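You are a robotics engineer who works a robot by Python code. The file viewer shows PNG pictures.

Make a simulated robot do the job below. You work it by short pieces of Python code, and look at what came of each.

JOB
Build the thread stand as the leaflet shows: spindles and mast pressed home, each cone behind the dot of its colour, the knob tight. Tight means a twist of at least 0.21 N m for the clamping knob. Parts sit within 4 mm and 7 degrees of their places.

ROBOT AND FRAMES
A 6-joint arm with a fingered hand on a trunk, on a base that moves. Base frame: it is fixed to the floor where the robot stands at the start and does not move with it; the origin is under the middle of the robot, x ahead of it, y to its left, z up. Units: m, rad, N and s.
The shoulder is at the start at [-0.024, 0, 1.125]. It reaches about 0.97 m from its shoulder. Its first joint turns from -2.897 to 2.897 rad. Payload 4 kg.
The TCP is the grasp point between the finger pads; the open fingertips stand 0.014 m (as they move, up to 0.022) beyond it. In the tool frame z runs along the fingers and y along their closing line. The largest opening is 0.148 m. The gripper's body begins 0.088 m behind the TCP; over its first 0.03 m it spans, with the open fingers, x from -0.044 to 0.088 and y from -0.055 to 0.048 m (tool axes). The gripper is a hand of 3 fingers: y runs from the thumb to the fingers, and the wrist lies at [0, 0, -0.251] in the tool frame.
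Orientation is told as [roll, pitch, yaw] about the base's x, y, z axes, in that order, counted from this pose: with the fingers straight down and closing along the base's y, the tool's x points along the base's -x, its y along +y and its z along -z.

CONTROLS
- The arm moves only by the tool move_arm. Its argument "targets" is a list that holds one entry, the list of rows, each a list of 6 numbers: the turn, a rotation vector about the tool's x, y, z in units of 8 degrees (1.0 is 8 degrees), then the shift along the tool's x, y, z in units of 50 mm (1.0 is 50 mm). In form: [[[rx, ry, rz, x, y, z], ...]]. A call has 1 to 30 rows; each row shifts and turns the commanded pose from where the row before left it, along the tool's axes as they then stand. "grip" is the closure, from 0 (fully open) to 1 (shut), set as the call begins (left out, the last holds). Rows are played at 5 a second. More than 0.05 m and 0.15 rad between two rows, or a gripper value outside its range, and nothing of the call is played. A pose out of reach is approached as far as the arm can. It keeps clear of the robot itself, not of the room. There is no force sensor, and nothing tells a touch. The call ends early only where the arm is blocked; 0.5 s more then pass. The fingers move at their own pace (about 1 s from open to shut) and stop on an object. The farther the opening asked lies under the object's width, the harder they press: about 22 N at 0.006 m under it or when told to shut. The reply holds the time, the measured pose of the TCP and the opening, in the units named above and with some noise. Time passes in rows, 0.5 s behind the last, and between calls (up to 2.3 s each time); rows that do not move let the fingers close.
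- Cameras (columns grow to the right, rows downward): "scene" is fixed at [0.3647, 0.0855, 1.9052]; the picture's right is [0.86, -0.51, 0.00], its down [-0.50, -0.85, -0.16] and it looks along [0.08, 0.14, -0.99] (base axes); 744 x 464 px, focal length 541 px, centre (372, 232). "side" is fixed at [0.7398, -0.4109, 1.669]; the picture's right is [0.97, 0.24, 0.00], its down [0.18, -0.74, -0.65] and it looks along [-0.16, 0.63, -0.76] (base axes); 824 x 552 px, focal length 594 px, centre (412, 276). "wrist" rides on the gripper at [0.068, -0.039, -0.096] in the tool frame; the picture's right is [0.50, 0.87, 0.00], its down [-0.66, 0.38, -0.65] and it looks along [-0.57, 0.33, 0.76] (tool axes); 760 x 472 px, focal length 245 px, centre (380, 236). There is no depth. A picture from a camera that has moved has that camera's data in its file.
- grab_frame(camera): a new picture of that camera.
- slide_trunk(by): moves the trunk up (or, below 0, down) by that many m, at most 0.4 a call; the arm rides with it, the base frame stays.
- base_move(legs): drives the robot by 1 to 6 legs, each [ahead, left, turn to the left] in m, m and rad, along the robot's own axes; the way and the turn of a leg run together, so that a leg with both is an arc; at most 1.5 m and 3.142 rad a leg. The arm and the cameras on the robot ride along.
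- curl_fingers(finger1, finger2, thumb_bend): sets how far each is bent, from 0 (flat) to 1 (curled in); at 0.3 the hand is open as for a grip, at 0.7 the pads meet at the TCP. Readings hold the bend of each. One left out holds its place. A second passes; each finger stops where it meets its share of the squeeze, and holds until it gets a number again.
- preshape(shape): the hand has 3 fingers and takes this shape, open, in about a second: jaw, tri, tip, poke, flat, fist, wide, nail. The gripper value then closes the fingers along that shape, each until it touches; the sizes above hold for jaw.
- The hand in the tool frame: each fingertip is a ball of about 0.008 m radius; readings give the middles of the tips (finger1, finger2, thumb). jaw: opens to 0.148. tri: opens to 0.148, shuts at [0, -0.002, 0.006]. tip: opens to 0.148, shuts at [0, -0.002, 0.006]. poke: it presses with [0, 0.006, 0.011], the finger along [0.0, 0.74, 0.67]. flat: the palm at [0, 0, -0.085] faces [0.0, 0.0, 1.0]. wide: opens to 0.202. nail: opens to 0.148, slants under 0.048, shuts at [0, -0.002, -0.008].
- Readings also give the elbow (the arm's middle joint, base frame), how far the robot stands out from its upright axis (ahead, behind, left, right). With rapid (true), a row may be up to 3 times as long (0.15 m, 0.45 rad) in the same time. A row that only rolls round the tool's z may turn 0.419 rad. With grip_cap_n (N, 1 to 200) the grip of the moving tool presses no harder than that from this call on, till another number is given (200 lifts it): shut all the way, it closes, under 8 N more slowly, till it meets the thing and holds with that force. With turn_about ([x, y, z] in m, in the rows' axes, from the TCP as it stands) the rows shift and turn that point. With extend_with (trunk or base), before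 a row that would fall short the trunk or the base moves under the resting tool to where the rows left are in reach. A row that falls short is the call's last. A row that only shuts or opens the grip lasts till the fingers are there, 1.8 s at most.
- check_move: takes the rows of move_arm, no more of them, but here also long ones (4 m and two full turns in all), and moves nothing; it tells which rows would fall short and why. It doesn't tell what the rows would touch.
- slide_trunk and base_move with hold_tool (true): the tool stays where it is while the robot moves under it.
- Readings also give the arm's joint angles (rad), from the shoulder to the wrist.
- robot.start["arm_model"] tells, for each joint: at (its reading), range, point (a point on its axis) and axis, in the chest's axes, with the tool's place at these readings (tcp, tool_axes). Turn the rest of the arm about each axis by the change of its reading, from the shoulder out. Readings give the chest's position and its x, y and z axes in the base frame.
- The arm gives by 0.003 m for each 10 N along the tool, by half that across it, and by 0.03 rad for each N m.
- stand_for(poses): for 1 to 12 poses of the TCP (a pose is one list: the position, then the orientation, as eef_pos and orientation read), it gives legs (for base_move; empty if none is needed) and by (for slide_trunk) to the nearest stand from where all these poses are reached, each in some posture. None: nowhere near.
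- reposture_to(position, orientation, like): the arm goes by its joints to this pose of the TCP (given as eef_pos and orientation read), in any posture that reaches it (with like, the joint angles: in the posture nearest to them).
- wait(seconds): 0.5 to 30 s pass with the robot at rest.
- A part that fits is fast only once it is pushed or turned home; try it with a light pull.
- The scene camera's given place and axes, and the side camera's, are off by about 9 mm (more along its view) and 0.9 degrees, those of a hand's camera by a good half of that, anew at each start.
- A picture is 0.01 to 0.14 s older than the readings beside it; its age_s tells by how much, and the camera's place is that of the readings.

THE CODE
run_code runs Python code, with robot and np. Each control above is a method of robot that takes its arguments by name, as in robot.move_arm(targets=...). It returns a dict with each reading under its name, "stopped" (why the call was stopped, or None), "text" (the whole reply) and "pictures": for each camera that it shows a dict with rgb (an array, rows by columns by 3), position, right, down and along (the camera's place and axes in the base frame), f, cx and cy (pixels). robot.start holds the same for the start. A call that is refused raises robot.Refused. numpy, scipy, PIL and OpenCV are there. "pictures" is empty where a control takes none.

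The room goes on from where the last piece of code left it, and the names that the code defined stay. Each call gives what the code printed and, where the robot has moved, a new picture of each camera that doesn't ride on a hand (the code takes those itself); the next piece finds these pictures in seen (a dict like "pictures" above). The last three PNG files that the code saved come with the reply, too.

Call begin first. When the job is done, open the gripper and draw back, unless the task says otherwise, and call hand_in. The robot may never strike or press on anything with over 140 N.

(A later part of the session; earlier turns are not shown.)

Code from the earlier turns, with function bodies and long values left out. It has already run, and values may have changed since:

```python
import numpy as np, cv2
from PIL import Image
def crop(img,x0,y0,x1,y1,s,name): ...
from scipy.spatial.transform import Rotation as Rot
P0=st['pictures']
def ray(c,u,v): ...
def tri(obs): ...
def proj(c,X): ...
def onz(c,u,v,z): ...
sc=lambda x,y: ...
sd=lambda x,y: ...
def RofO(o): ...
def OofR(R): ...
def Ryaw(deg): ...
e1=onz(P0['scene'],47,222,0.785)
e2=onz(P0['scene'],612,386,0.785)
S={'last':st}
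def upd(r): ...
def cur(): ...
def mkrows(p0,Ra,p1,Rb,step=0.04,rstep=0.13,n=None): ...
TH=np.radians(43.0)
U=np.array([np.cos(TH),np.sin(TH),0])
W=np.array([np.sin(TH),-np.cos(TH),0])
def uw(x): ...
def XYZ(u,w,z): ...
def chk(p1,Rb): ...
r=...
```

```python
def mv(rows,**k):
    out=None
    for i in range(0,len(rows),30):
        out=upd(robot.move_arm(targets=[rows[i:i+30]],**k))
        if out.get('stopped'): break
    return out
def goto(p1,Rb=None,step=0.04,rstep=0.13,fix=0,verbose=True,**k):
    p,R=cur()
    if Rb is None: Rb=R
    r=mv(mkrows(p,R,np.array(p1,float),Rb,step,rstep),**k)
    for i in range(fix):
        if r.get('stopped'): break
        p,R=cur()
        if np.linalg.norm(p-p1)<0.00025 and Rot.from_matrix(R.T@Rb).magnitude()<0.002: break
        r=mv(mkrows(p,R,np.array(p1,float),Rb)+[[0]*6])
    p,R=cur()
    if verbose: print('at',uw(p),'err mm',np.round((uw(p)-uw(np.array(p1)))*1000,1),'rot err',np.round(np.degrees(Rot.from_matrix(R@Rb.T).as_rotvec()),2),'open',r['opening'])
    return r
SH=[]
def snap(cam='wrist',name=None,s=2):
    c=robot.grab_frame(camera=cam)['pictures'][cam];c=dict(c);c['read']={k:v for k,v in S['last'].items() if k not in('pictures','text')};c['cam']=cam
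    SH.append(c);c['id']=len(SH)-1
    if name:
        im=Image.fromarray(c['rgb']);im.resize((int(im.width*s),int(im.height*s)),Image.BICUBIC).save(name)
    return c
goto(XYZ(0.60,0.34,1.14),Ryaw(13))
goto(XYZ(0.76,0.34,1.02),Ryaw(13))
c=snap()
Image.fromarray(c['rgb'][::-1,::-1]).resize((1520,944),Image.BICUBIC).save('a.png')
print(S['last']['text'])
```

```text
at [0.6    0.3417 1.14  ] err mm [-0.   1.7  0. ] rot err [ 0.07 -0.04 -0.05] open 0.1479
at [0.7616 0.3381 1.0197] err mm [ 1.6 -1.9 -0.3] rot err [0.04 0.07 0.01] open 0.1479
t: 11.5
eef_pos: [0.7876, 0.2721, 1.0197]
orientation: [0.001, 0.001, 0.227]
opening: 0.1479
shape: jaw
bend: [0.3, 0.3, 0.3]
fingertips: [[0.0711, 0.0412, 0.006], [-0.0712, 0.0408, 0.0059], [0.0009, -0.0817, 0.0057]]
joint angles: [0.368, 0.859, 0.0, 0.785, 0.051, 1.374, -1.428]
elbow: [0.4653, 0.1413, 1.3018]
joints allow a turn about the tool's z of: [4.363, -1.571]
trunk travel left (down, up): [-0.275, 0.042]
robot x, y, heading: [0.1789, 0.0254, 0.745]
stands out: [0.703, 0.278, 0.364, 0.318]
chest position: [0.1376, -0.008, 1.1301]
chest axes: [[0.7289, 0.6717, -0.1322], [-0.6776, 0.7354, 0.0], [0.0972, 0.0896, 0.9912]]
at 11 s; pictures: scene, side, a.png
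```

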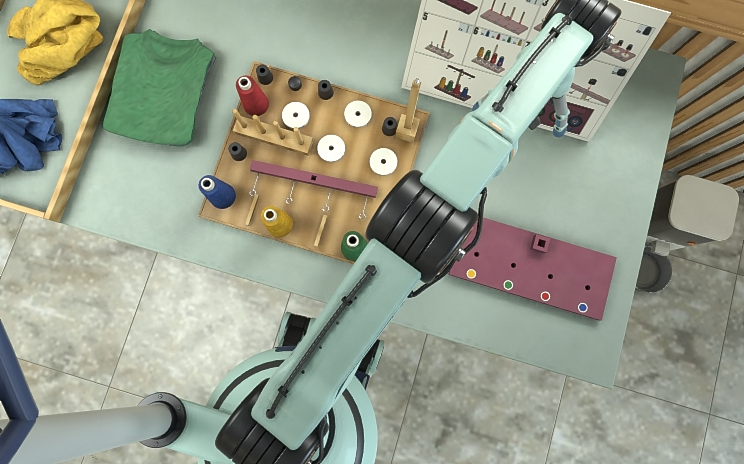

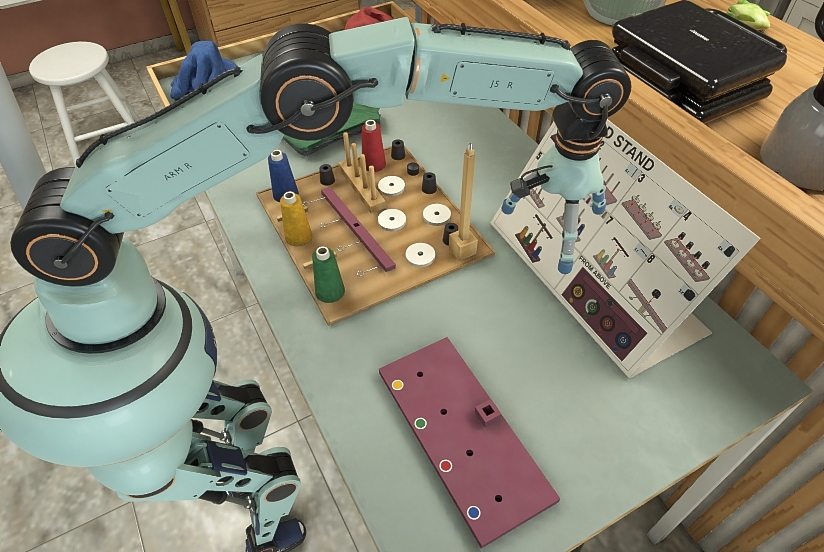

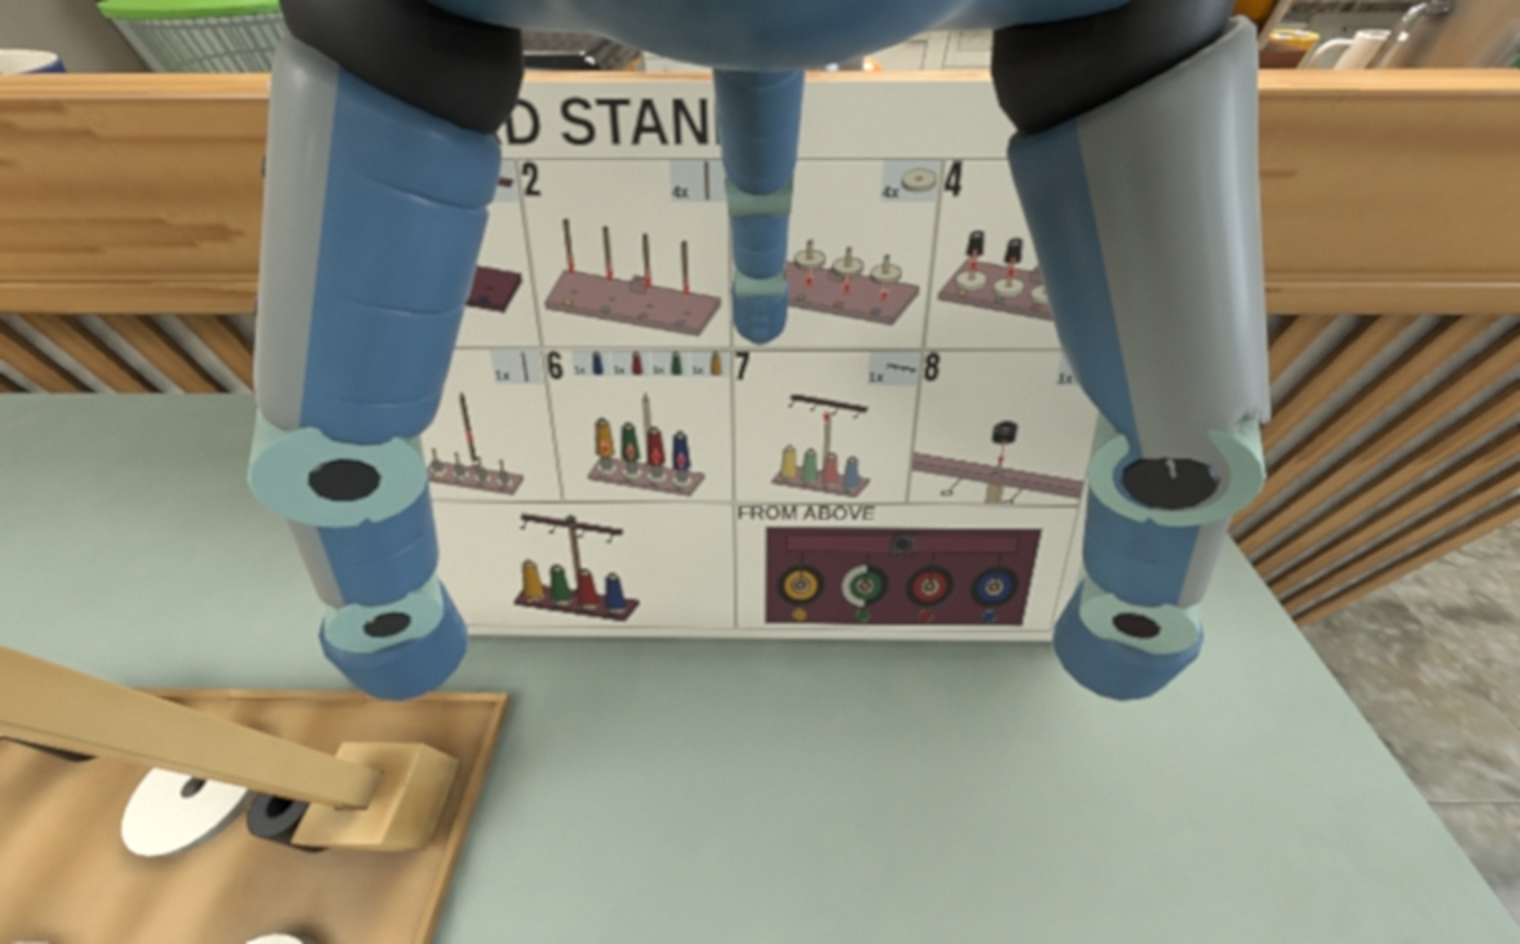

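```python
CAL=[c]
goto(XYZ(0.55,0.48,1.02),Ryaw(13));CAL.append(snap())
for (u,w,z,yaw) in [(0.52,0.48,0.87,13),(0.50,0.48,0.93,-32),(0.52,0.46,0.88,-77),(0.53,0.48,0.92,-122),(0.52,0.48,0.87,-167),(0.52,0.40,0.95,-212)]:
    goto(XYZ(u,w,z),Ryaw(yaw));upd(robot.wait(seconds=0.5));CAL.append(snap())
def sheet(cs,name,cols=2,s=1):
    ims=[c['rgb'] if isinstance(c,dict) else c for c in cs]
    h=max(i.shape[0] for i in ims);w=max(i.shape[1] for i in ims)
    rows=(len(ims)+cols-1)//cols;out=np.zeros((rows*h,cols*w,3),np.uint8)
    for k,i in enumerate(ims): out[k//cols*h:k//cols*h+i.shape[0],k%cols*w:k%cols*w+i.shape[1]]=i
    im=Image.fromarray(out);im.resize((int(im.width*s),int(im.height*s)),Image.BICUBIC).save(name)
sheet(CAL[1:5],'a.png');sheet(CAL[5:],'b.png')
print(S['last']['text'])
```

```text
at [0.5472 0.4807 1.0195] err mm [-2.8  0.7 -0.5] rot err [ 0.33 -0.16  0.01] open 0.1479
at [0.5198 0.4808 0.872 ] err mm [-0.2  0.8  2. ] rot err [-0.49  0.06  0.01] open 0.1479
at [0.5004 0.4806 0.9289] err mm [ 0.4  0.6 -1.1] rot err [ 0.07 -0.32 -0.2 ] open 0.1479
at [0.5202 0.459  0.8801] err mm [ 0.2 -1.   0.1] rot err [-0.03  0.11 -0.06] open 0.1479
at [0.5289 0.4815 0.9197] err mm [-1.1  1.5 -0.3] rot err [ 0.05 -0.03  0.13] open 0.1479
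at [0.5197 0.4788 0.8688] err mm [-0.3 -1.2 -1.2] rot err [-0.11 -0.03 -0.19] open 0.1479
at [0.5201 0.4    0.9503] err mm [ 0.1 -0.   0.3] rot err [-0.12 -0.4  -0.41] open 0.1479
t: 26.7
eef_pos: [0.6533, 0.0621, 0.9502]
orientation: [-0.002, 0.005, 2.578]
opening: 0.1479
shape: jaw
bend: [0.3, 0.3, 0.3]
fingertips: [[0.0711, 0.0412, 0.006], [-0.0712, 0.0408, 0.0059], [0.0009, -0.0817, 0.0057]]
joint angles: [0.658, 0.447, 0.0, 1.822, 0.115, 0.768, 2.142]
elbow: [0.3901, 0.0587, 1.4203]
trunk travel left (down, up): [-0.275, 0.042]
robot x, y, heading: [0.1789, 0.0254, 0.745]
stands out: [0.463, 0.278, 0.364, 0.388]
chest position: [0.1377, -0.0081, 1.13]
chest axes: [[0.7289, 0.6717, -0.1322], [-0.6776, 0.7354, 0.0], [0.0973, 0.0896, 0.9912]]
at 27 s; pictures: scene, side, a.png, b.png
```

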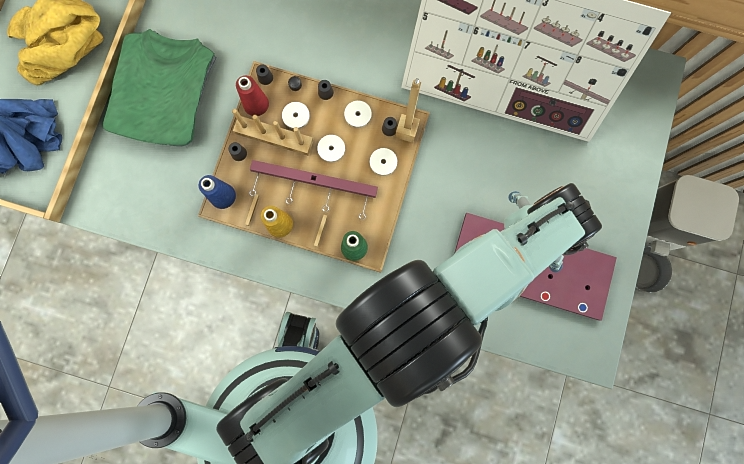

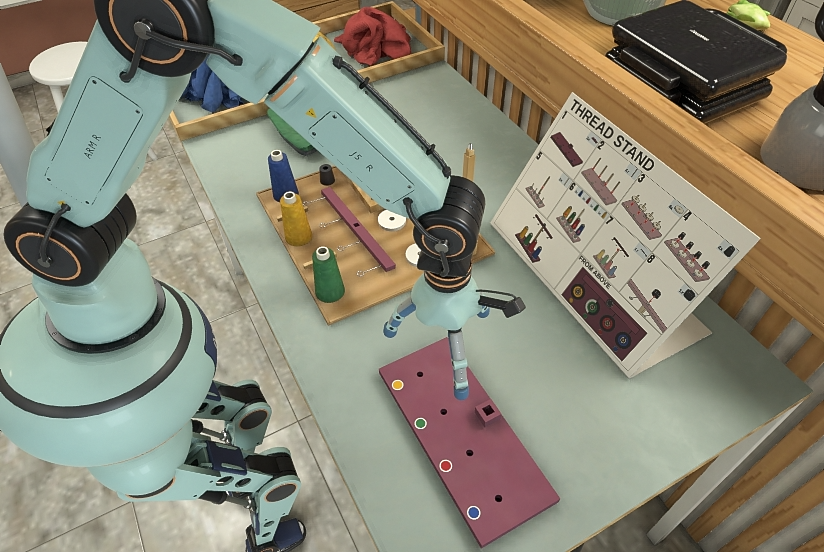

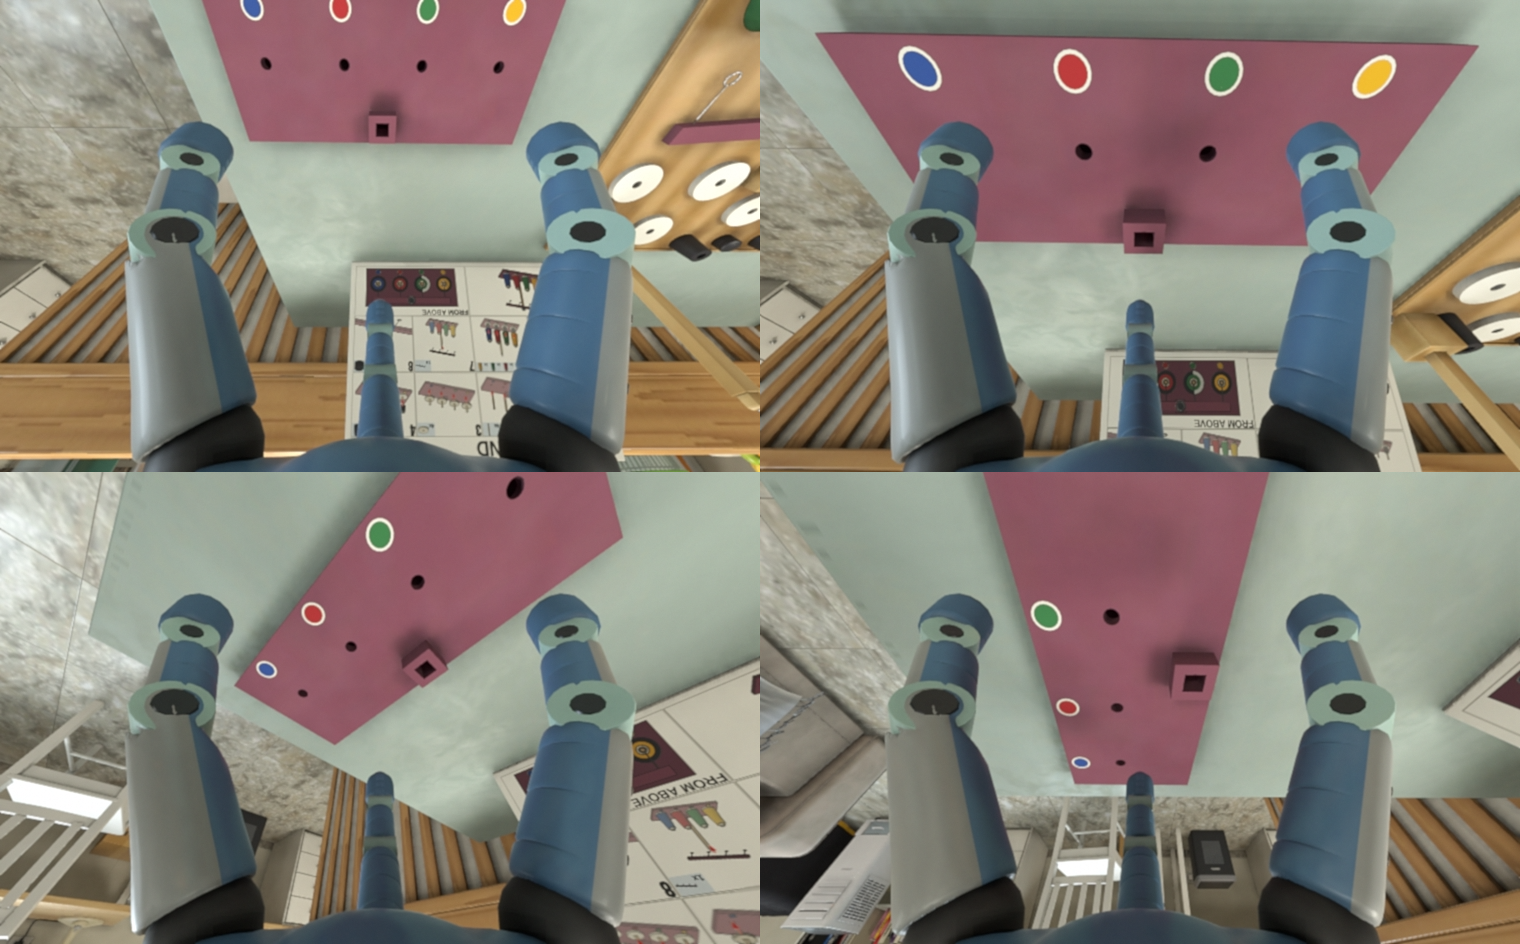

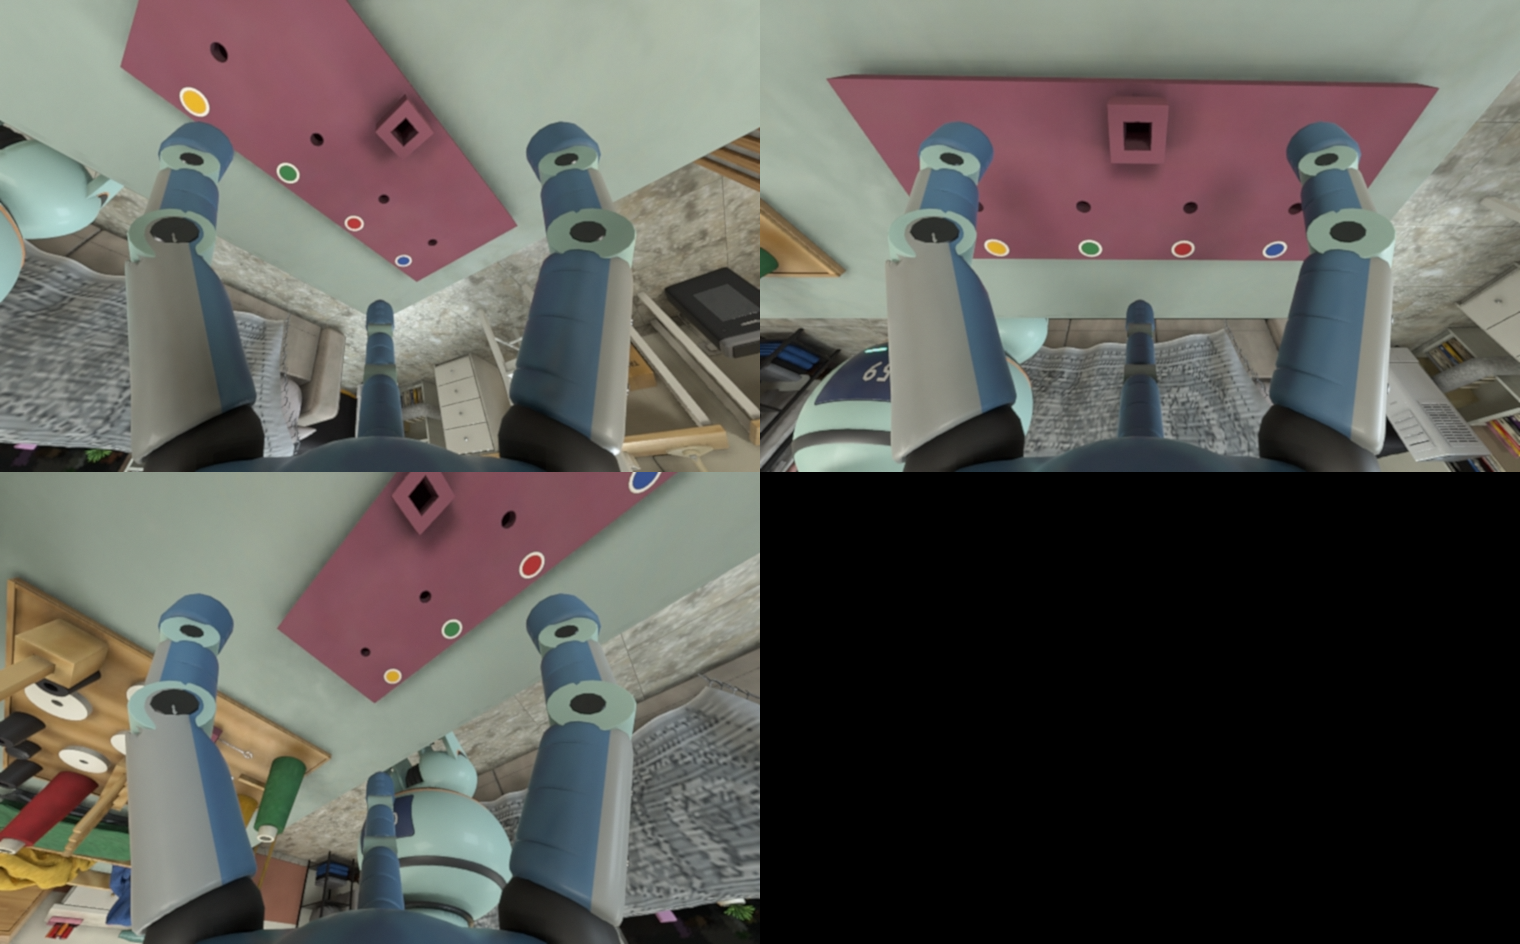

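```python
from scipy.optimize import least_squares
from scipy import ndimage as ndi
# correction per camera: rotvec(3) and shift(3) in camera axes, focal scale, k1
CORR={'wrist':np.zeros(8),'scene':np.zeros(8),'side':np.zeros(8)}
def cam(c,corr=None):
    if corr is None: corr=CORR[c['cam']]
    R=np.stack([c['right'],c['down'],c['along']],1).astype(float)
    uu,_,vt=np.linalg.svd(R);R=uu@vt
    p=np.array(c['position'])+R@corr[3:6];R=R@Rot.from_rotvec(corr[:3]).as_matrix()
    return p,R,c['f']*(1+corr[6]),corr[7]
def pj(c,X,corr=None):
    p,R,f,k=cam(c,corr);q=(np.asarray(X)-p)@R;xy=q[...,:2]/q[...,2:3]
    xy=xy*(1+k*(xy**2).sum(-1,keepdims=True))
    return xy*f+np.array([c['cx']+OFF,c['cy']+OFF])
OFF=-0.5
def rayc(c,u,v):
    p,R,f,k=cam(c);xd=(np.array([u,v])-np.array([c['cx']+OFF,c['cy']+OFF]))/f;xy=xd.copy()
    for i in range(8): xy=xd/(1+k*(xy**2).sum())
    d=R@np.array([xy[0],xy[1],1]);return p,d/np.linalg.norm(d)
def onzc(c,u,v,z):
    p,d=rayc(c,u,v);return p+d*(z-p[2])/d[2]
def tric(obs):
    A=np.zeros((3,3));b=np.zeros(3);rs=[]
    for c,u,v in obs:
        p,d=rayc(c,u,v);M=np.eye(3)-np.outer(d,d);A+=M;b+=M@p;rs.append((p,M))
    x=np.linalg.solve(A,b)
    return x,np.round([1000*float(np.linalg.norm(M@(x-p))) for p,M in rs],2)
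def rect(c,X,half,res=0.0002,ax=None):
    n=int(round(half/res));g=np.arange(-n,n+1)*res
    a,b=(W,-U) if ax is None else ax
    G=np.asarray(X)+g[None,:,None]*a+g[:,None,None]*b
    uv=pj(c,G).astype(np.float32)
    return cv2.remap(c['rgb'],uv[...,0],uv[...,1],cv2.INTER_CUBIC),G,uv
def blob(c,X,kind,half=0.022):
    im,G,uv=rect(c,X,half);H,Wd=c['rgb'].shape[:2]
    valid=(uv[...,0]>1)&(uv[...,0]<Wd-2)&(uv[...,1]>1)&(uv[...,1]<H-2)
    if valid.mean()<0.5: return None
    f=im.astype(float)
    if kind=='dot':
        g=f[...,1];bg=np.median(g[valid]);m=(g>bg+0.4*(np.percentile(g[valid],99)-bg))&valid;m=ndi.binary_fill_holes(m);rr=(0.008,0.013)
    else:
        g=f[...,0];bg=np.median(g[valid]);m=(g<bg*0.70)&valid;m=ndi.binary_fill_holes(m);rr=(0.003,0.0062)
    lab,n=ndi.label(m);best=None
    for i in range(1,n+1):
        mm=lab==i;r=np.sqrt(mm.sum()/np.pi)*0.0002
        if not rr[0]<r<rr[1]: continue
        d=ndi.binary_dilation(mm,iterations=2)
        if (d&~valid).any() or mm[0].any() or mm[-1].any() or mm[:,0].any() or mm[:,-1].any(): continue
        ctr=G[mm].mean(0);ev=np.linalg.eigvalsh(np.cov(G[mm][:,:2].T))
        if ev[1]/ev[0]>1.7 or abs(2*(ev[0]*ev[1])**.25/r-1)>0.03: continue
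        if best is None or np.linalg.norm(ctr-X)<np.linalg.norm(best[0]-X): best=(ctr,r)
    return best
F={}
for i in range(4):
    F['h%d'%i]=np.array([0.6218,0.0924,0.803])+i/3*np.array([0.1589,-0.1725,0]);F['d%d'%i]=np.array([0.5913,0.0638,0.803])+i/3*np.array([0.1582,-0.1728,0])
for k in P0: P0[k]['cam']=k
VIEWS=CAL[1:]+[P0['scene'],P0['side']]
def detect():
    obs=[]
    for j,c in enumerate(VIEWS):
        for k,X in F.items():
            if k[0] not in 'hd': continue
            b=blob(c,X,'dot' if k[0]=='d' else 'hole')
            if b is not None: obs.append((j,k,pj(c,b[0]),b[1],b[0]))
    return obs
obs=detect()
for o in obs: print(o[0],o[1],np.round(o[2],1),round(o[3]*1000,2),uw(o[4]))
```

```text
0 h0 [498.2  67.1] 5.43 [0.505  0.3555 0.803 ]
0 h1 [421.3  65.8] 5.47 [0.5039 0.437  0.803 ]
0 h2 [343.9  64.5] 5.47 [0.5028 0.5185 0.803 ]
0 h3 [265.7  63.3] 5.46 [0.5018 0.6002 0.803 ]
1 d0 [613.2  77.4] 10.61 [0.465 0.349 0.803]
1 h1 [447.2 153.4] 5.81 [0.5094 0.4352 0.803 ]
1 h2 [323.4 151.5] 5.84 [0.5082 0.5203 0.803 ]
2 h0 [514.6  15.7] 5.68 [0.5076 0.359  0.803 ]
2 h1 [417.2 109.9] 5.65 [0.5063 0.4423 0.803 ]
2 h2 [350.6 174.2] 5.55 [0.5051 0.5255 0.803 ]
7 h0 [476.1 253.8] 5.22 [0.5103 0.3549 0.803 ]
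7 d0 [470.9 273.3] 9.94 [0.4686 0.3548 0.803 ]
7 h1 [513.  264.9] 5.21 [0.5097 0.4329 0.803 ]
7 d1 [507.8 284.5] 10.07 [0.4678 0.4327 0.803 ]
7 h2 [550. 276.] 5.24 [0.5091 0.5107 0.803 ]
7 d2 [545.  295.8] 9.93 [0.4671 0.5104 0.803 ]
7 h3 [587.1 287.2] 5.27 [0.5085 0.5883 0.803 ]
7 d3 [582.3 307.1] 10.05 [0.4666 0.588  0.803 ]
8 h0 [419.5 373.9] 5.34 [0.5265 0.3567 0.803 ]
8 d0 [397.2 384.5] 9.87 [0.4841 0.3562 0.803 ]
8 h1 [443.3 411.3] 5.43 [0.5255 0.4354 0.803 ]
8 d1 [420.1 422.9] 9.9 [0.483  0.4348 0.803 ]
8 h2 [469.2 452.5] 5.42 [0.5243 0.5139 0.803 ]
8 d2 [445.3 465.3] 9.83 [0.4819 0.5135 0.803 ]
8 h3 [498.1 498. ] 5.41 [0.5233 0.5927 0.803 ]
8 d3 [473.2 512.2] 9.82 [0.4808 0.5921 0.803 ]
at 27 s; pictures: none, as the robot has not moved
```

```python
man={0:dict(h0=(498,67),h1=(421,66),h2=(344,64.5),h3=(266,63)),
1:dict(d0=(614,76),d1=(463.5,73.5),d2=(312.5,71),d3=(160,68),h1=(447,153),h2=(323,151.5)),
2:dict(d1=(379.5,62),d2=(313,141.5),d3=(266,196.5),h0=(514.6,15.7),h1=(417,110),h2=(350.6,174),h3=(302.5,221)),
3:dict(d1=(286,143),d2=(307.5,235),d3=(320.5,290),h1=(351,144),h2=(357,235.5),h3=(360.5,290.5)),
4:dict(d0=(194,101.5),d1=(287.5,173),d2=(353.5,223),d3=(403,260.5),h0=(218.5,52),h1=(316.5,139),h2=(383.5,198.5),h3=(432,242)),
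5:dict(d0=(236,247),d1=(330,248),d2=(422.5,248.5),d3=(514.5,249),h1=(323,206.5),h2=(430,207.5)),
6:dict(d0=(392,204),d1=(451.5,157),d2=(531.5,92.5),h0=(365,179.5),h1=(425,124),h2=(508,47))}
obs0=[(j,k,np.array(v)) for j,d in man.items() for k,v in d.items()]+[o[:3] for o in obs if o[0]>=7]
def BA(obs,VIEWS,F,free={'wrist':6,'scene':6,'side':6},poseslack=0.0,show=True):
    keys=sorted({o[1] for o in obs});nf=len(keys);cams=list(free)
    wv=[j for j,c in enumerate(VIEWS) if c['cam']=='wrist'] if poseslack else []
    def unpack(x):
        cc={k:CORR[k].copy() for k in CORR};i=0
        for k in cams: cc[k][:free[k]]=x[i:i+free[k]];i+=free[k]
        FF={k:x[i+3*n:i+3*n+3] for n,k in enumerate(keys)};i+=3*nf
        return cc,FF,x[i:].reshape(-1,6)
    def res(x,pure=False):
        cc,FF,sl=unpack(x);r=[]
        for o in obs:
            c=VIEWS[o[0]];co=cc[c['cam']].copy()
            if o[0] in wv: co[:6]+=sl[wv.index(o[0])]
            r.append((pj(c,FF[o[1]],co)-o[2])/(1 if pure else 0.25))
        if pure: return np.array(r)
        r=list(np.concatenate(r))
        for k in cams: r+=list(cc[k]/np.array([.012]*3+[.008]*3+[.02,.05]))
        r+=list((sl/np.array([.0005]*3+[.0002]*3)/max(poseslack,1e-9)).ravel())
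        return np.array(r)
    x0=np.concatenate([CORR[k][:free[k]] for k in cams]+[F[k] for k in keys]+[np.zeros(6*len(wv))])
    s=least_squares(res,x0,x_scale=0.001,loss='soft_l1',f_scale=2.0);cc,FF,sl=unpack(s.x);r=res(s.x,True)
    if show:
        print('rms',np.sqrt((r**2).mean()),'max',np.abs(r).max())
        for k in cams: print(k,np.degrees(cc[k][:3]),cc[k][3:6]*1000,cc[k][6:])
    return cc,FF,r,sl
cc,FF,r,_=BA(obs0,VIEWS,F);CORR.update(cc);F.update(FF)
obs=detect();print(len(obs))
for fr in (6,8):
    cc,FF,r,_=BA(obs,VIEWS,F,free={'wrist':fr,'scene':6,'side':6})
    for k in FF: print(k,uw(FF[k]))
    for j in range(len(VIEWS)):
        m=[i for i,o in enumerate(obs) if o[0]==j];print(j,len(m),r[m].mean(0),np.abs(r[m]).max())
```

```text
rms 0.49250080674648944 max 1.7043295059447132
wrist [-0.2879  1.4222 -0.8797] [-3.7933 -3.3033  0.0091] [0. 0.]
scene [-0.5519  0.1925 -1.1296] [ 0.8701  4.6418 -5.0351] [0. 0.]
side [-0.1399 -1.2526 -0.9394] [-2.2552  5.4771 -5.8666] [0. 0.]
59
rms 0.43368327011346824 max 1.57360727009916
wrist [-0.4154  1.4726 -0.9421] [-3.9162 -4.7152  0.526 ] [0. 0.]
scene [-0.6312  0.1904 -1.2232] [ 0.4183  3.7459 -4.949 ] [0. 0.]
side [-0.1729 -1.4008 -0.9406] [ 0.1523  5.7799 -5.1791] [0. 0.]
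d0 [0.4573 0.3627 0.8153]
d1 [0.4584 0.4405 0.815 ]
d2 [0.4594 0.518  0.8152]
d3 [0.4605 0.5952 0.8153]
h0 [0.4987 0.362  0.8155]
h1 [0.5001 0.4398 0.8147]
h2 [0.5012 0.5174 0.8147]
h3 [0.5022 0.5945 0.8154]
0 4 [-0.2934  0.0727] 0.3986962913706975
1 6 [0.0342 0.0364] 0.5710499085649303
2 7 [0.1221 0.1104] 0.4233739336362987
3 6 [-0.9466 -0.3522] 1.0289643363179835
4 8 [ 1.0459 -0.1481] 1.57360727009916
5 6 [-0.2521  0.4318] 1.1296251099390702
6 6 [-0.064  0.02 ] 0.7484918651406076
7 8 [-0.      0.0009] 0.10137731375033354
8 8 [-0.0022  0.0004] 0.24663486607278173
rms 0.42759238705906405 max 1.553317913311389
wrist [-0.3409  1.4466 -0.9199] [-3.8769 -3.5725 -1.3474] [0.0045 0.0012]
scene [-0.624   0.2026 -1.1955] [ 0.1734  3.5172 -6.3123] [0. 0.]
side [-0.1395 -1.3744 -0.9259] [-0.2405  5.2975 -6.7898] [0. 0.]
d0 [0.4573 0.3627 0.8167]
d1 [0.4583 0.4404 0.8164]
d2 [0.4593 0.518  0.8165]
d3 [0.4604 0.5953 0.8166]
h0 [0.4988 0.362  0.8168]
h1 [0.5002 0.4398 0.8161]
h2 [0.5011 0.5174 0.8161]
h3 [0.5022 0.5944 0.8166]
0 4 [-0.2559  0.0093] 0.3833541851193445
1 6 [0.0713 0.0426] 0.2996331662736793
2 7 [0.0945 0.1027] 0.3661877402837206
3 6 [-0.9572 -0.3375] 1.0704098819741148
4 8 [ 1.0428 -0.1225] 1.553317913311389
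5 6 [-0.2535  0.4598] 1.0663729003431115
6 6 [-0.0587  0.0165] 0.744851798248618
7 8 [-0.      0.0007] 0.09258817278822562
8 8 [-0.0018 -0.0011] 0.23701255031761548
at 27 s; pictures: none, as the robot has not moved
```

```python
cc,FF,r,_=BA(obs,VIEWS,F,show=False);CORR.update(cc);F.update(FF)
p,R=cur();CMD={'p':p.copy(),'R':Ryaw(-212)}
def apply_rows(rows):
    for r in rows:
        CMD['p']=CMD['p']+CMD['R']@(np.array(r[3:])*0.05);CMD['R']=CMD['R']@Rot.from_rotvec(np.array(r[:3])*np.radians(8)).as_matrix()
def go(p1=None,Rb=None,step=0.04,rstep=0.13,settle=2,verbose=True,n=None,**k):
    if Rb is None: Rb=CMD['R']
    if p1 is None: p1=CMD['p']
    rows=mkrows(CMD['p'],CMD['R'],np.array(p1,float),Rb,step,rstep,n)
    r=mv(rows+[[0.]*6]*settle,**k);apply_rows(rows)
    p,R=cur()
    if r.get('stopped'): print(r['text'])
    if verbose: print('at',uw(p),'err mm',np.round((uw(p)-uw(CMD['p']))*1000,1),'rot err',np.round(np.degrees(uw(Rot.from_matrix(R@CMD['R'].T).as_rotvec())),2),'open',r['opening'])
    return r
_snap=snap
def snap(cam='wrist',name=None,s=2):
    c=_snap(cam,name,s);c['cmd']=(CMD['p'].copy(),CMD['R'].copy());return c
def Rt(yaw,au=0,aw=0): return Rot.from_rotvec(np.radians(au)*U+np.radians(aw)*W).as_matrix()@Ryaw(yaw)
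N0=len(CAL)
for (u,w,z,yaw,au,aw) in [(0.50,0.48,0.93,-167,0,25),(0.48,0.48,0.93,-167,0,-20),(0.50,0.48,0.93,-122,0,0),(0.50,0.46,0.93,-77,25,0),(0.50,0.44,0.93,-77,-25,0),(0.50,0.48,0.90,-32,0,0),(0.51,0.48,0.93,13,0,-25),(0.51,0.48,0.92,13,0,20),(0.51,0.48,0.92,13,0,0),(0.51,0.48,0.92,13,20,0),(0.51,0.48,0.92,13,-20,0),(0.50,0.48,0.93,43,0,0)]:
    go(XYZ(u,w,z),Rt(yaw,au,aw),settle=4);CAL.append(snap())
sheet(CAL[N0:],'a.png',cols=3,s=0.66)
```

```text
at [0.5018 0.4821 0.9309] err mm [1.8 2.1 0.9] rot err [-0.28  0.04 -0.24] open 0.1479
at [0.4797 0.4804 0.9305] err mm [-0.3  0.4  0.5] rot err [ 0.01 -0.01 -0.06] open 0.1479
at [0.4997 0.4804 0.9301] err mm [-0.3  0.4  0.1] rot err [ 0.01 -0.18 -0.27] open 0.1479
at [0.5  0.46 0.93] err mm [ 0. -0. -0.] rot err [-0.21  0.25 -0.33] open 0.1479
at [0.4998 0.4405 0.9304] err mm [-0.2  0.5  0.4] rot err [-0.14  0.29  0.15] open 0.1479
at [0.5007 0.481  0.9003] err mm [0.7 1.  0.3] rot err [-0.11  0.27 -0.31] open 0.1479
at [0.5097 0.4805 0.9311] err mm [-0.3  0.5  1.1] rot err [-0.05 -0.12 -0.55] open 0.1479
at [0.5097 0.4807 0.9207] err mm [-0.3  0.7  0.7] rot err [-0.18 -0.02 -0.08] open 0.1479
at [0.5106 0.4803 0.9199] err mm [ 0.6  0.3 -0.1] rot err [-0.31  0.08 -0.17] open 0.1479
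at [0.5106 0.4803 0.9209] err mm [0.6 0.3 0.9] rot err [ 0.01  0.06 -0.26] open 0.1479
at [0.5108 0.48   0.9209] err mm [ 0.8 -0.   0.9] rot err [ 0.13  0.28 -0.15] open 0.1479
at [0.4996 0.4809 0.9313] err mm [-0.4  0.9  1.3] rot err [-0.    0.06 -0.49] open 0.1479
at 52 s; pictures: scene, side, a.png
```

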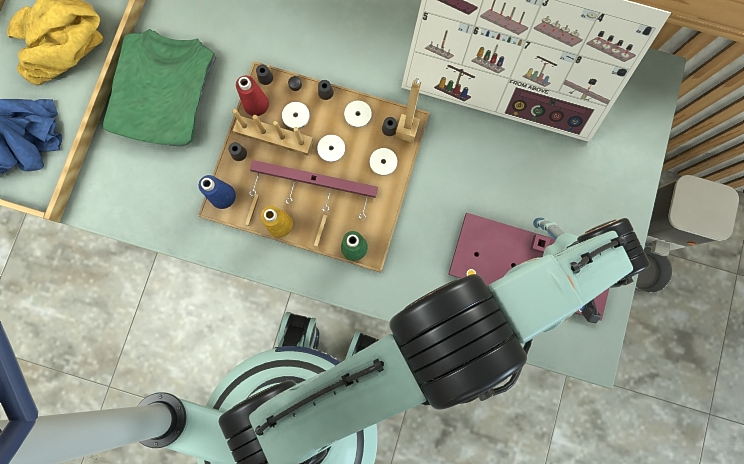

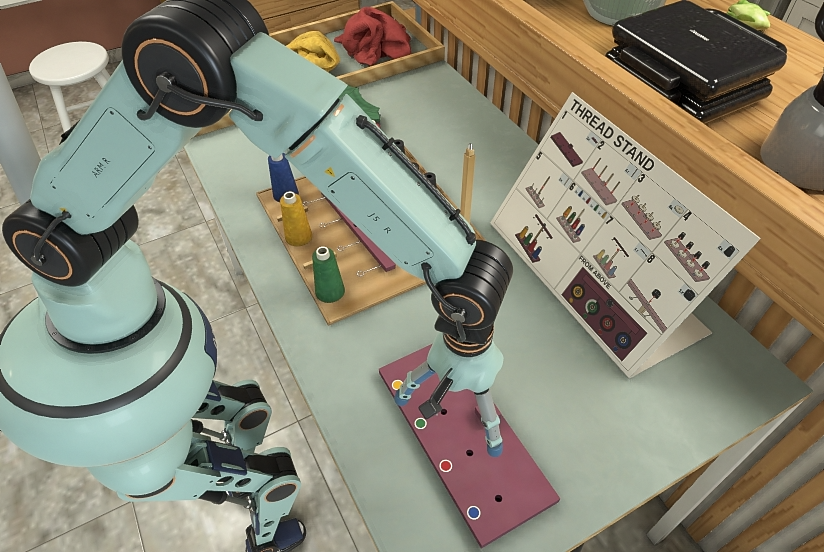

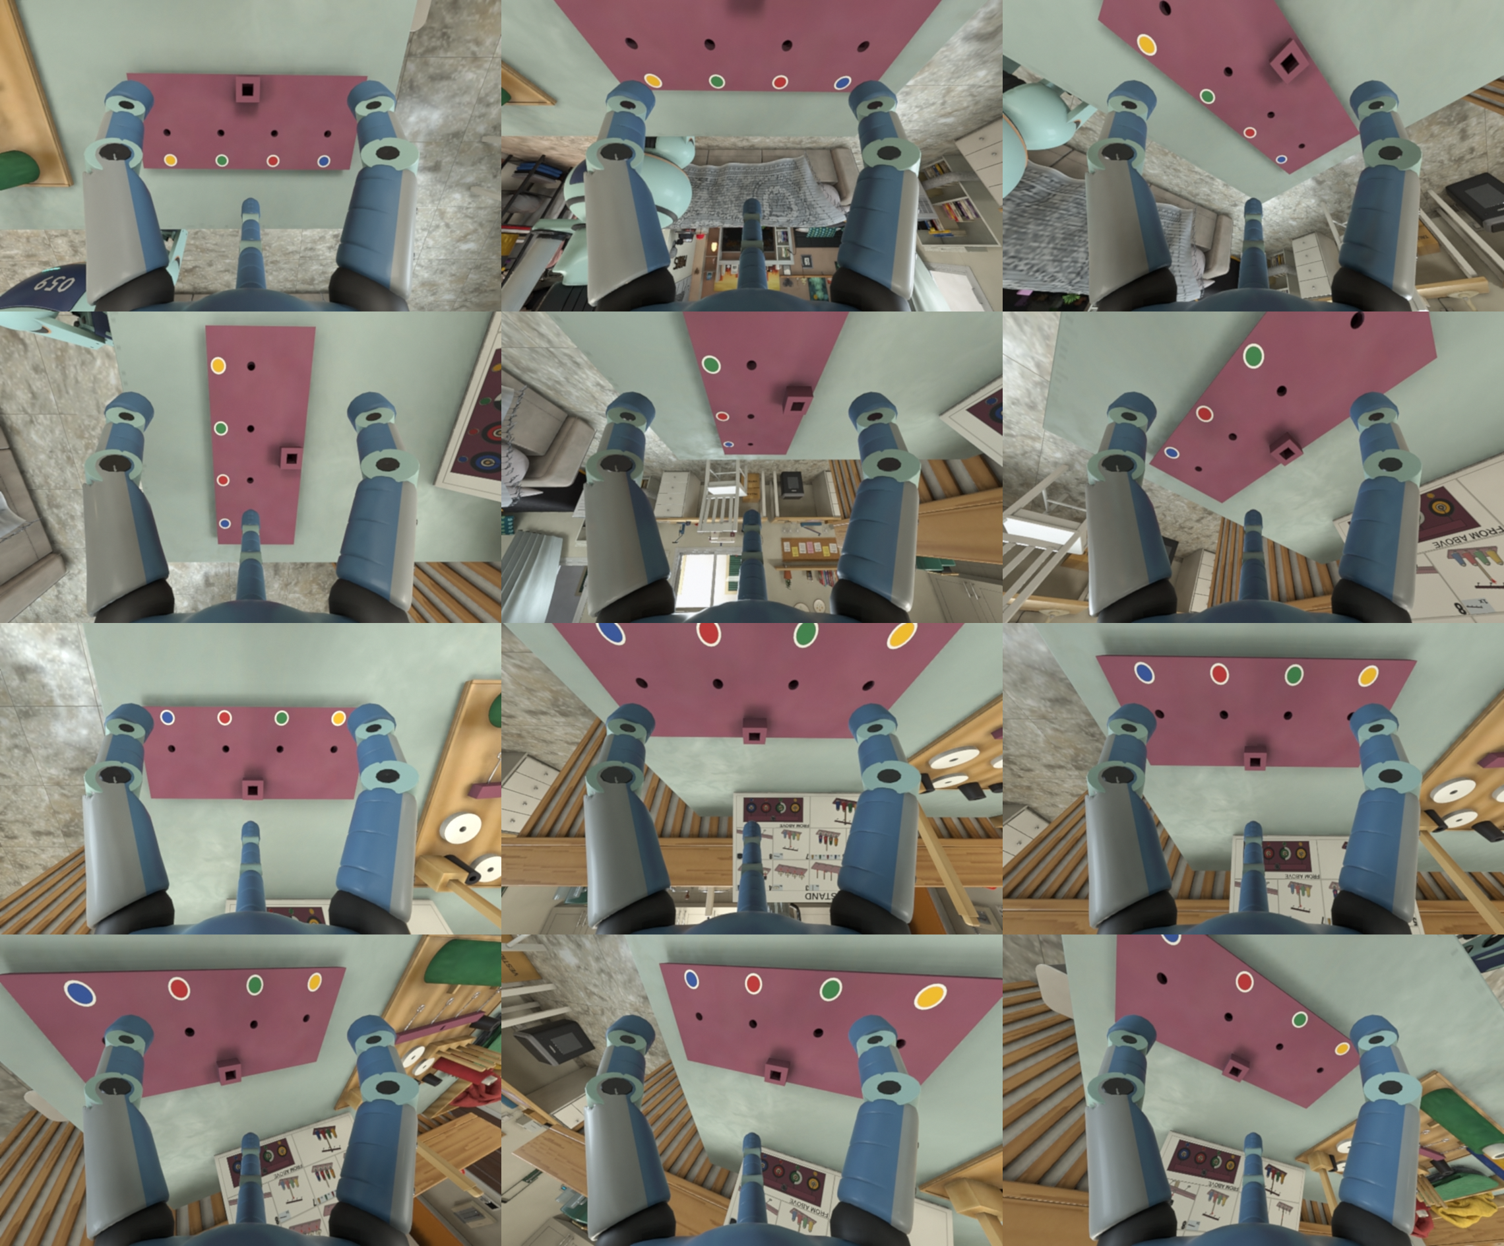

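```python
VIEWS=CAL[1:]+[P0['scene'],P0['side']]
obs=detect();print(len(obs))
for fr in (8,6):
    cc,FF,r,sl=BA(obs,VIEWS,F,free={'wrist':fr,'scene':6,'side':6},poseslack=2.5)
    for k in FF: print(k,uw(FF[k]))
CORR.update(cc);F.update(FF)
c=CAL[-1];Rr=RofO(c['read']['orientation']);pc,Rc,_,_=cam(c,np.zeros(8))
print('cam in tool',Rr.T@(pc-c['read']['eef_pos']),Rr.T@Rc)
for j,c in enumerate(VIEWS[:-2]):
    co=CORR['wrist'].copy();co[:6]+=sl[j]
    p1,R1,_,_=cam(c);p2,R2,_,_=cam(c,co)
    X=np.array([0.7,0.0,0.815]);X=(F['h1']+F['h2'])/2
    d=(p2+R2@R1.T@(X-p1))-X
    s=''
    if 'cmd' in c: s=np.round(uw(np.array(c['read']['eef_pos'])-c['cmd'][0])*1000,2)
    print(j,'true-read mm',np.round(uw(d)*1000,2),'read-cmd',s)
```

```text
140
rms 0.05116506185249275 max 0.1779156744375996
wrist [-0.3456  0.3114 -0.1041] [-0.8941 -2.4435 -1.4721] [-0.001 -0.001]
scene [-0.3484  0.3515  0.1011] [-1.9918  1.1154 -9.4848] [0. 0.]
side [-0.2227 -0.787   0.3156] [-5.0338  1.0842 -7.9603] [0. 0.]
d0 [0.4596 0.3611 0.8186]
d1 [0.4588 0.4387 0.8185]
d2 [0.4581 0.5163 0.8185]
d3 [0.4573 0.594  0.8183]
h0 [0.5014 0.3614 0.818 ]
h1 [0.5006 0.4391 0.818 ]
h2 [0.4999 0.5167 0.818 ]
h3 [0.4992 0.5944 0.8179]
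rms 0.050864561368610235 max 0.15129202202103897
wrist [-0.3427  0.314  -0.1048] [-0.9022 -2.4289 -1.7264] [0. 0.]
scene [-0.3485  0.3532  0.0999] [-1.8931  1.1483 -9.0701] [0. 0.]
side [-0.2203 -0.7889  0.3144] [-4.9845  1.2031 -7.6234] [0. 0.]
d0 [0.4596 0.3611 0.8187]
d1 [0.4588 0.4387 0.8185]
d2 [0.4581 0.5163 0.8185]
d3 [0.4573 0.5939 0.8184]
h0 [0.5014 0.3615 0.8181]
h1 [0.5006 0.4391 0.818 ]
h2 [0.4999 0.5167 0.818 ]
h3 [0.4992 0.5944 0.8179]
cam in tool [ 0.0672 -0.0389 -0.0953] [[ 0.5001 -0.6547 -0.5668]
 [ 0.866   0.3786  0.3267]
 [ 0.0007 -0.6542  0.7563]]
0 true-read mm [-0.26  0.12  0.01] read-cmd 
1 true-read mm [-0.67 -0.22  0.44] read-cmd 
2 true-read mm [-0.21 -0.74 -0.1 ] read-cmd 
3 true-read mm [-0.8  -0.63 -0.07] read-cmd 
4 true-read mm [ 0.43  0.77 -0.17] read-cmd 
5 true-read mm [-0.87 -0.41  0.14] read-cmd 
6 true-read mm [1.34 0.03 0.62] read-cmd 
7 true-read mm [ 0.36 -0.55 -0.17] read-cmd [1.78 2.14 0.9 ]
8 true-read mm [ 0.01 -0.21 -0.41] read-cmd [-0.28  0.43  0.5 ]
9 true-read mm [-0.04  0.2   0.05] read-cmd [-0.33  0.45  0.1 ]
10 true-read mm [ 0.37  1.22 -0.19] read-cmd [ 0.02 -0.01 -0.  ]
11 true-read mm [ 0.16  1.07 -0.35] read-cmd [-0.24  0.47  0.4 ]
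12 true-read mm [ 0.79  0.24 -0.53] read-cmd [0.68 0.98 0.3 ]
13 true-read mm [ 0.41 -0.76 -0.49] read-cmd [-0.28  0.52  1.1 ]
14 true-read mm [ 0.23  0.59 -0.01] read-cmd [-0.27  0.66  0.7 ]
15 true-read mm [-0.17 -0.08  0.35] read-cmd [ 0.63  0.27 -0.1 ]
16 true-read mm [-0.44 -0.39  0.17] read-cmd [0.63 0.27 0.9 ]
17 true-read mm [-0.14 -0.51  0.35] read-cmd [ 0.76 -0.01  0.9 ]
18 true-read mm [-0.05  0.65  0.32] read-cmd [-0.38  0.94  1.3 ]
at 52 s; pictures: none, as the robot has not moved
```

```python
print(np.round(np.degrees(sl[:,:3]),2).std(0))
go(XYZ(0.50,0.40,1.0),Ryaw(13))
TV=[]
for (u,w,z,yaw) in [(0.50,0.05,0.99,13),(0.60,0.02,0.97,13),(0.60,-0.10,0.97,13),(0.68,-0.10,0.97,58),(0.70,-0.03,0.97,-32),(0.62,-0.12,0.97,-77),(0.70,-0.08,0.97,-122),(0.66,-0.02,0.97,-167),(0.56,0.02,0.97,-167)]:
    go(XYZ(u,w,z),Rt(yaw),settle=4);TV.append(snap())
sheet(TV[:4],'a.png');sheet(TV[4:8],'b.png');sheet(TV[8:],'c.png',cols=1,s=2)
```

```text
[0.0294 0.033  0.0309]
at [0.5011 0.4009 1.0014] err mm [1.1 0.9 1.4] rot err [-0.03  0.05 -0.28] open 0.1479
at [0.5026 0.0507 0.9895] err mm [ 2.6  0.7 -0.5] rot err [-0.01  0.13 -0.22] open 0.1479
at [0.6028 0.0204 0.9705] err mm [2.8 0.4 0.5] rot err [ 0.04  0.16 -0.22] open 0.1479
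at [ 0.6033 -0.1     0.969 ] err mm [ 3.3 -0.  -1. ] rot err [-0.01  0.13 -0.22] open 0.1479
at [ 0.683  -0.0977  0.9698] err mm [ 3.   2.3 -0.2] rot err [-0.08  0.14 -0.25] open 0.1479
at [ 0.7032 -0.0287  0.9687] err mm [ 3.2  1.3 -1.3] rot err [ 0.03 -0.13 -0.26] open 0.1479
at [ 0.6242 -0.1185  0.9703] err mm [4.2 1.5 0.3] rot err [-0.17  0.3  -0.01] open 0.1479
at [ 0.7039 -0.0786  0.9687] err mm [ 3.9  1.4 -1.3] rot err [-0.17  0.04 -0.04] open 0.1479
at [ 0.6637 -0.0189  0.971 ] err mm [3.7 1.1 1. ] rot err [ 0.04  0.16 -0.07] open 0.1479
at [0.5628 0.0204 0.9687] err mm [ 2.8  0.4 -1.3] rot err [ 0.04  0.16 -0.07] open 0.1479
at 74 s; pictures: scene, side, a.png, b.png, c.png
```

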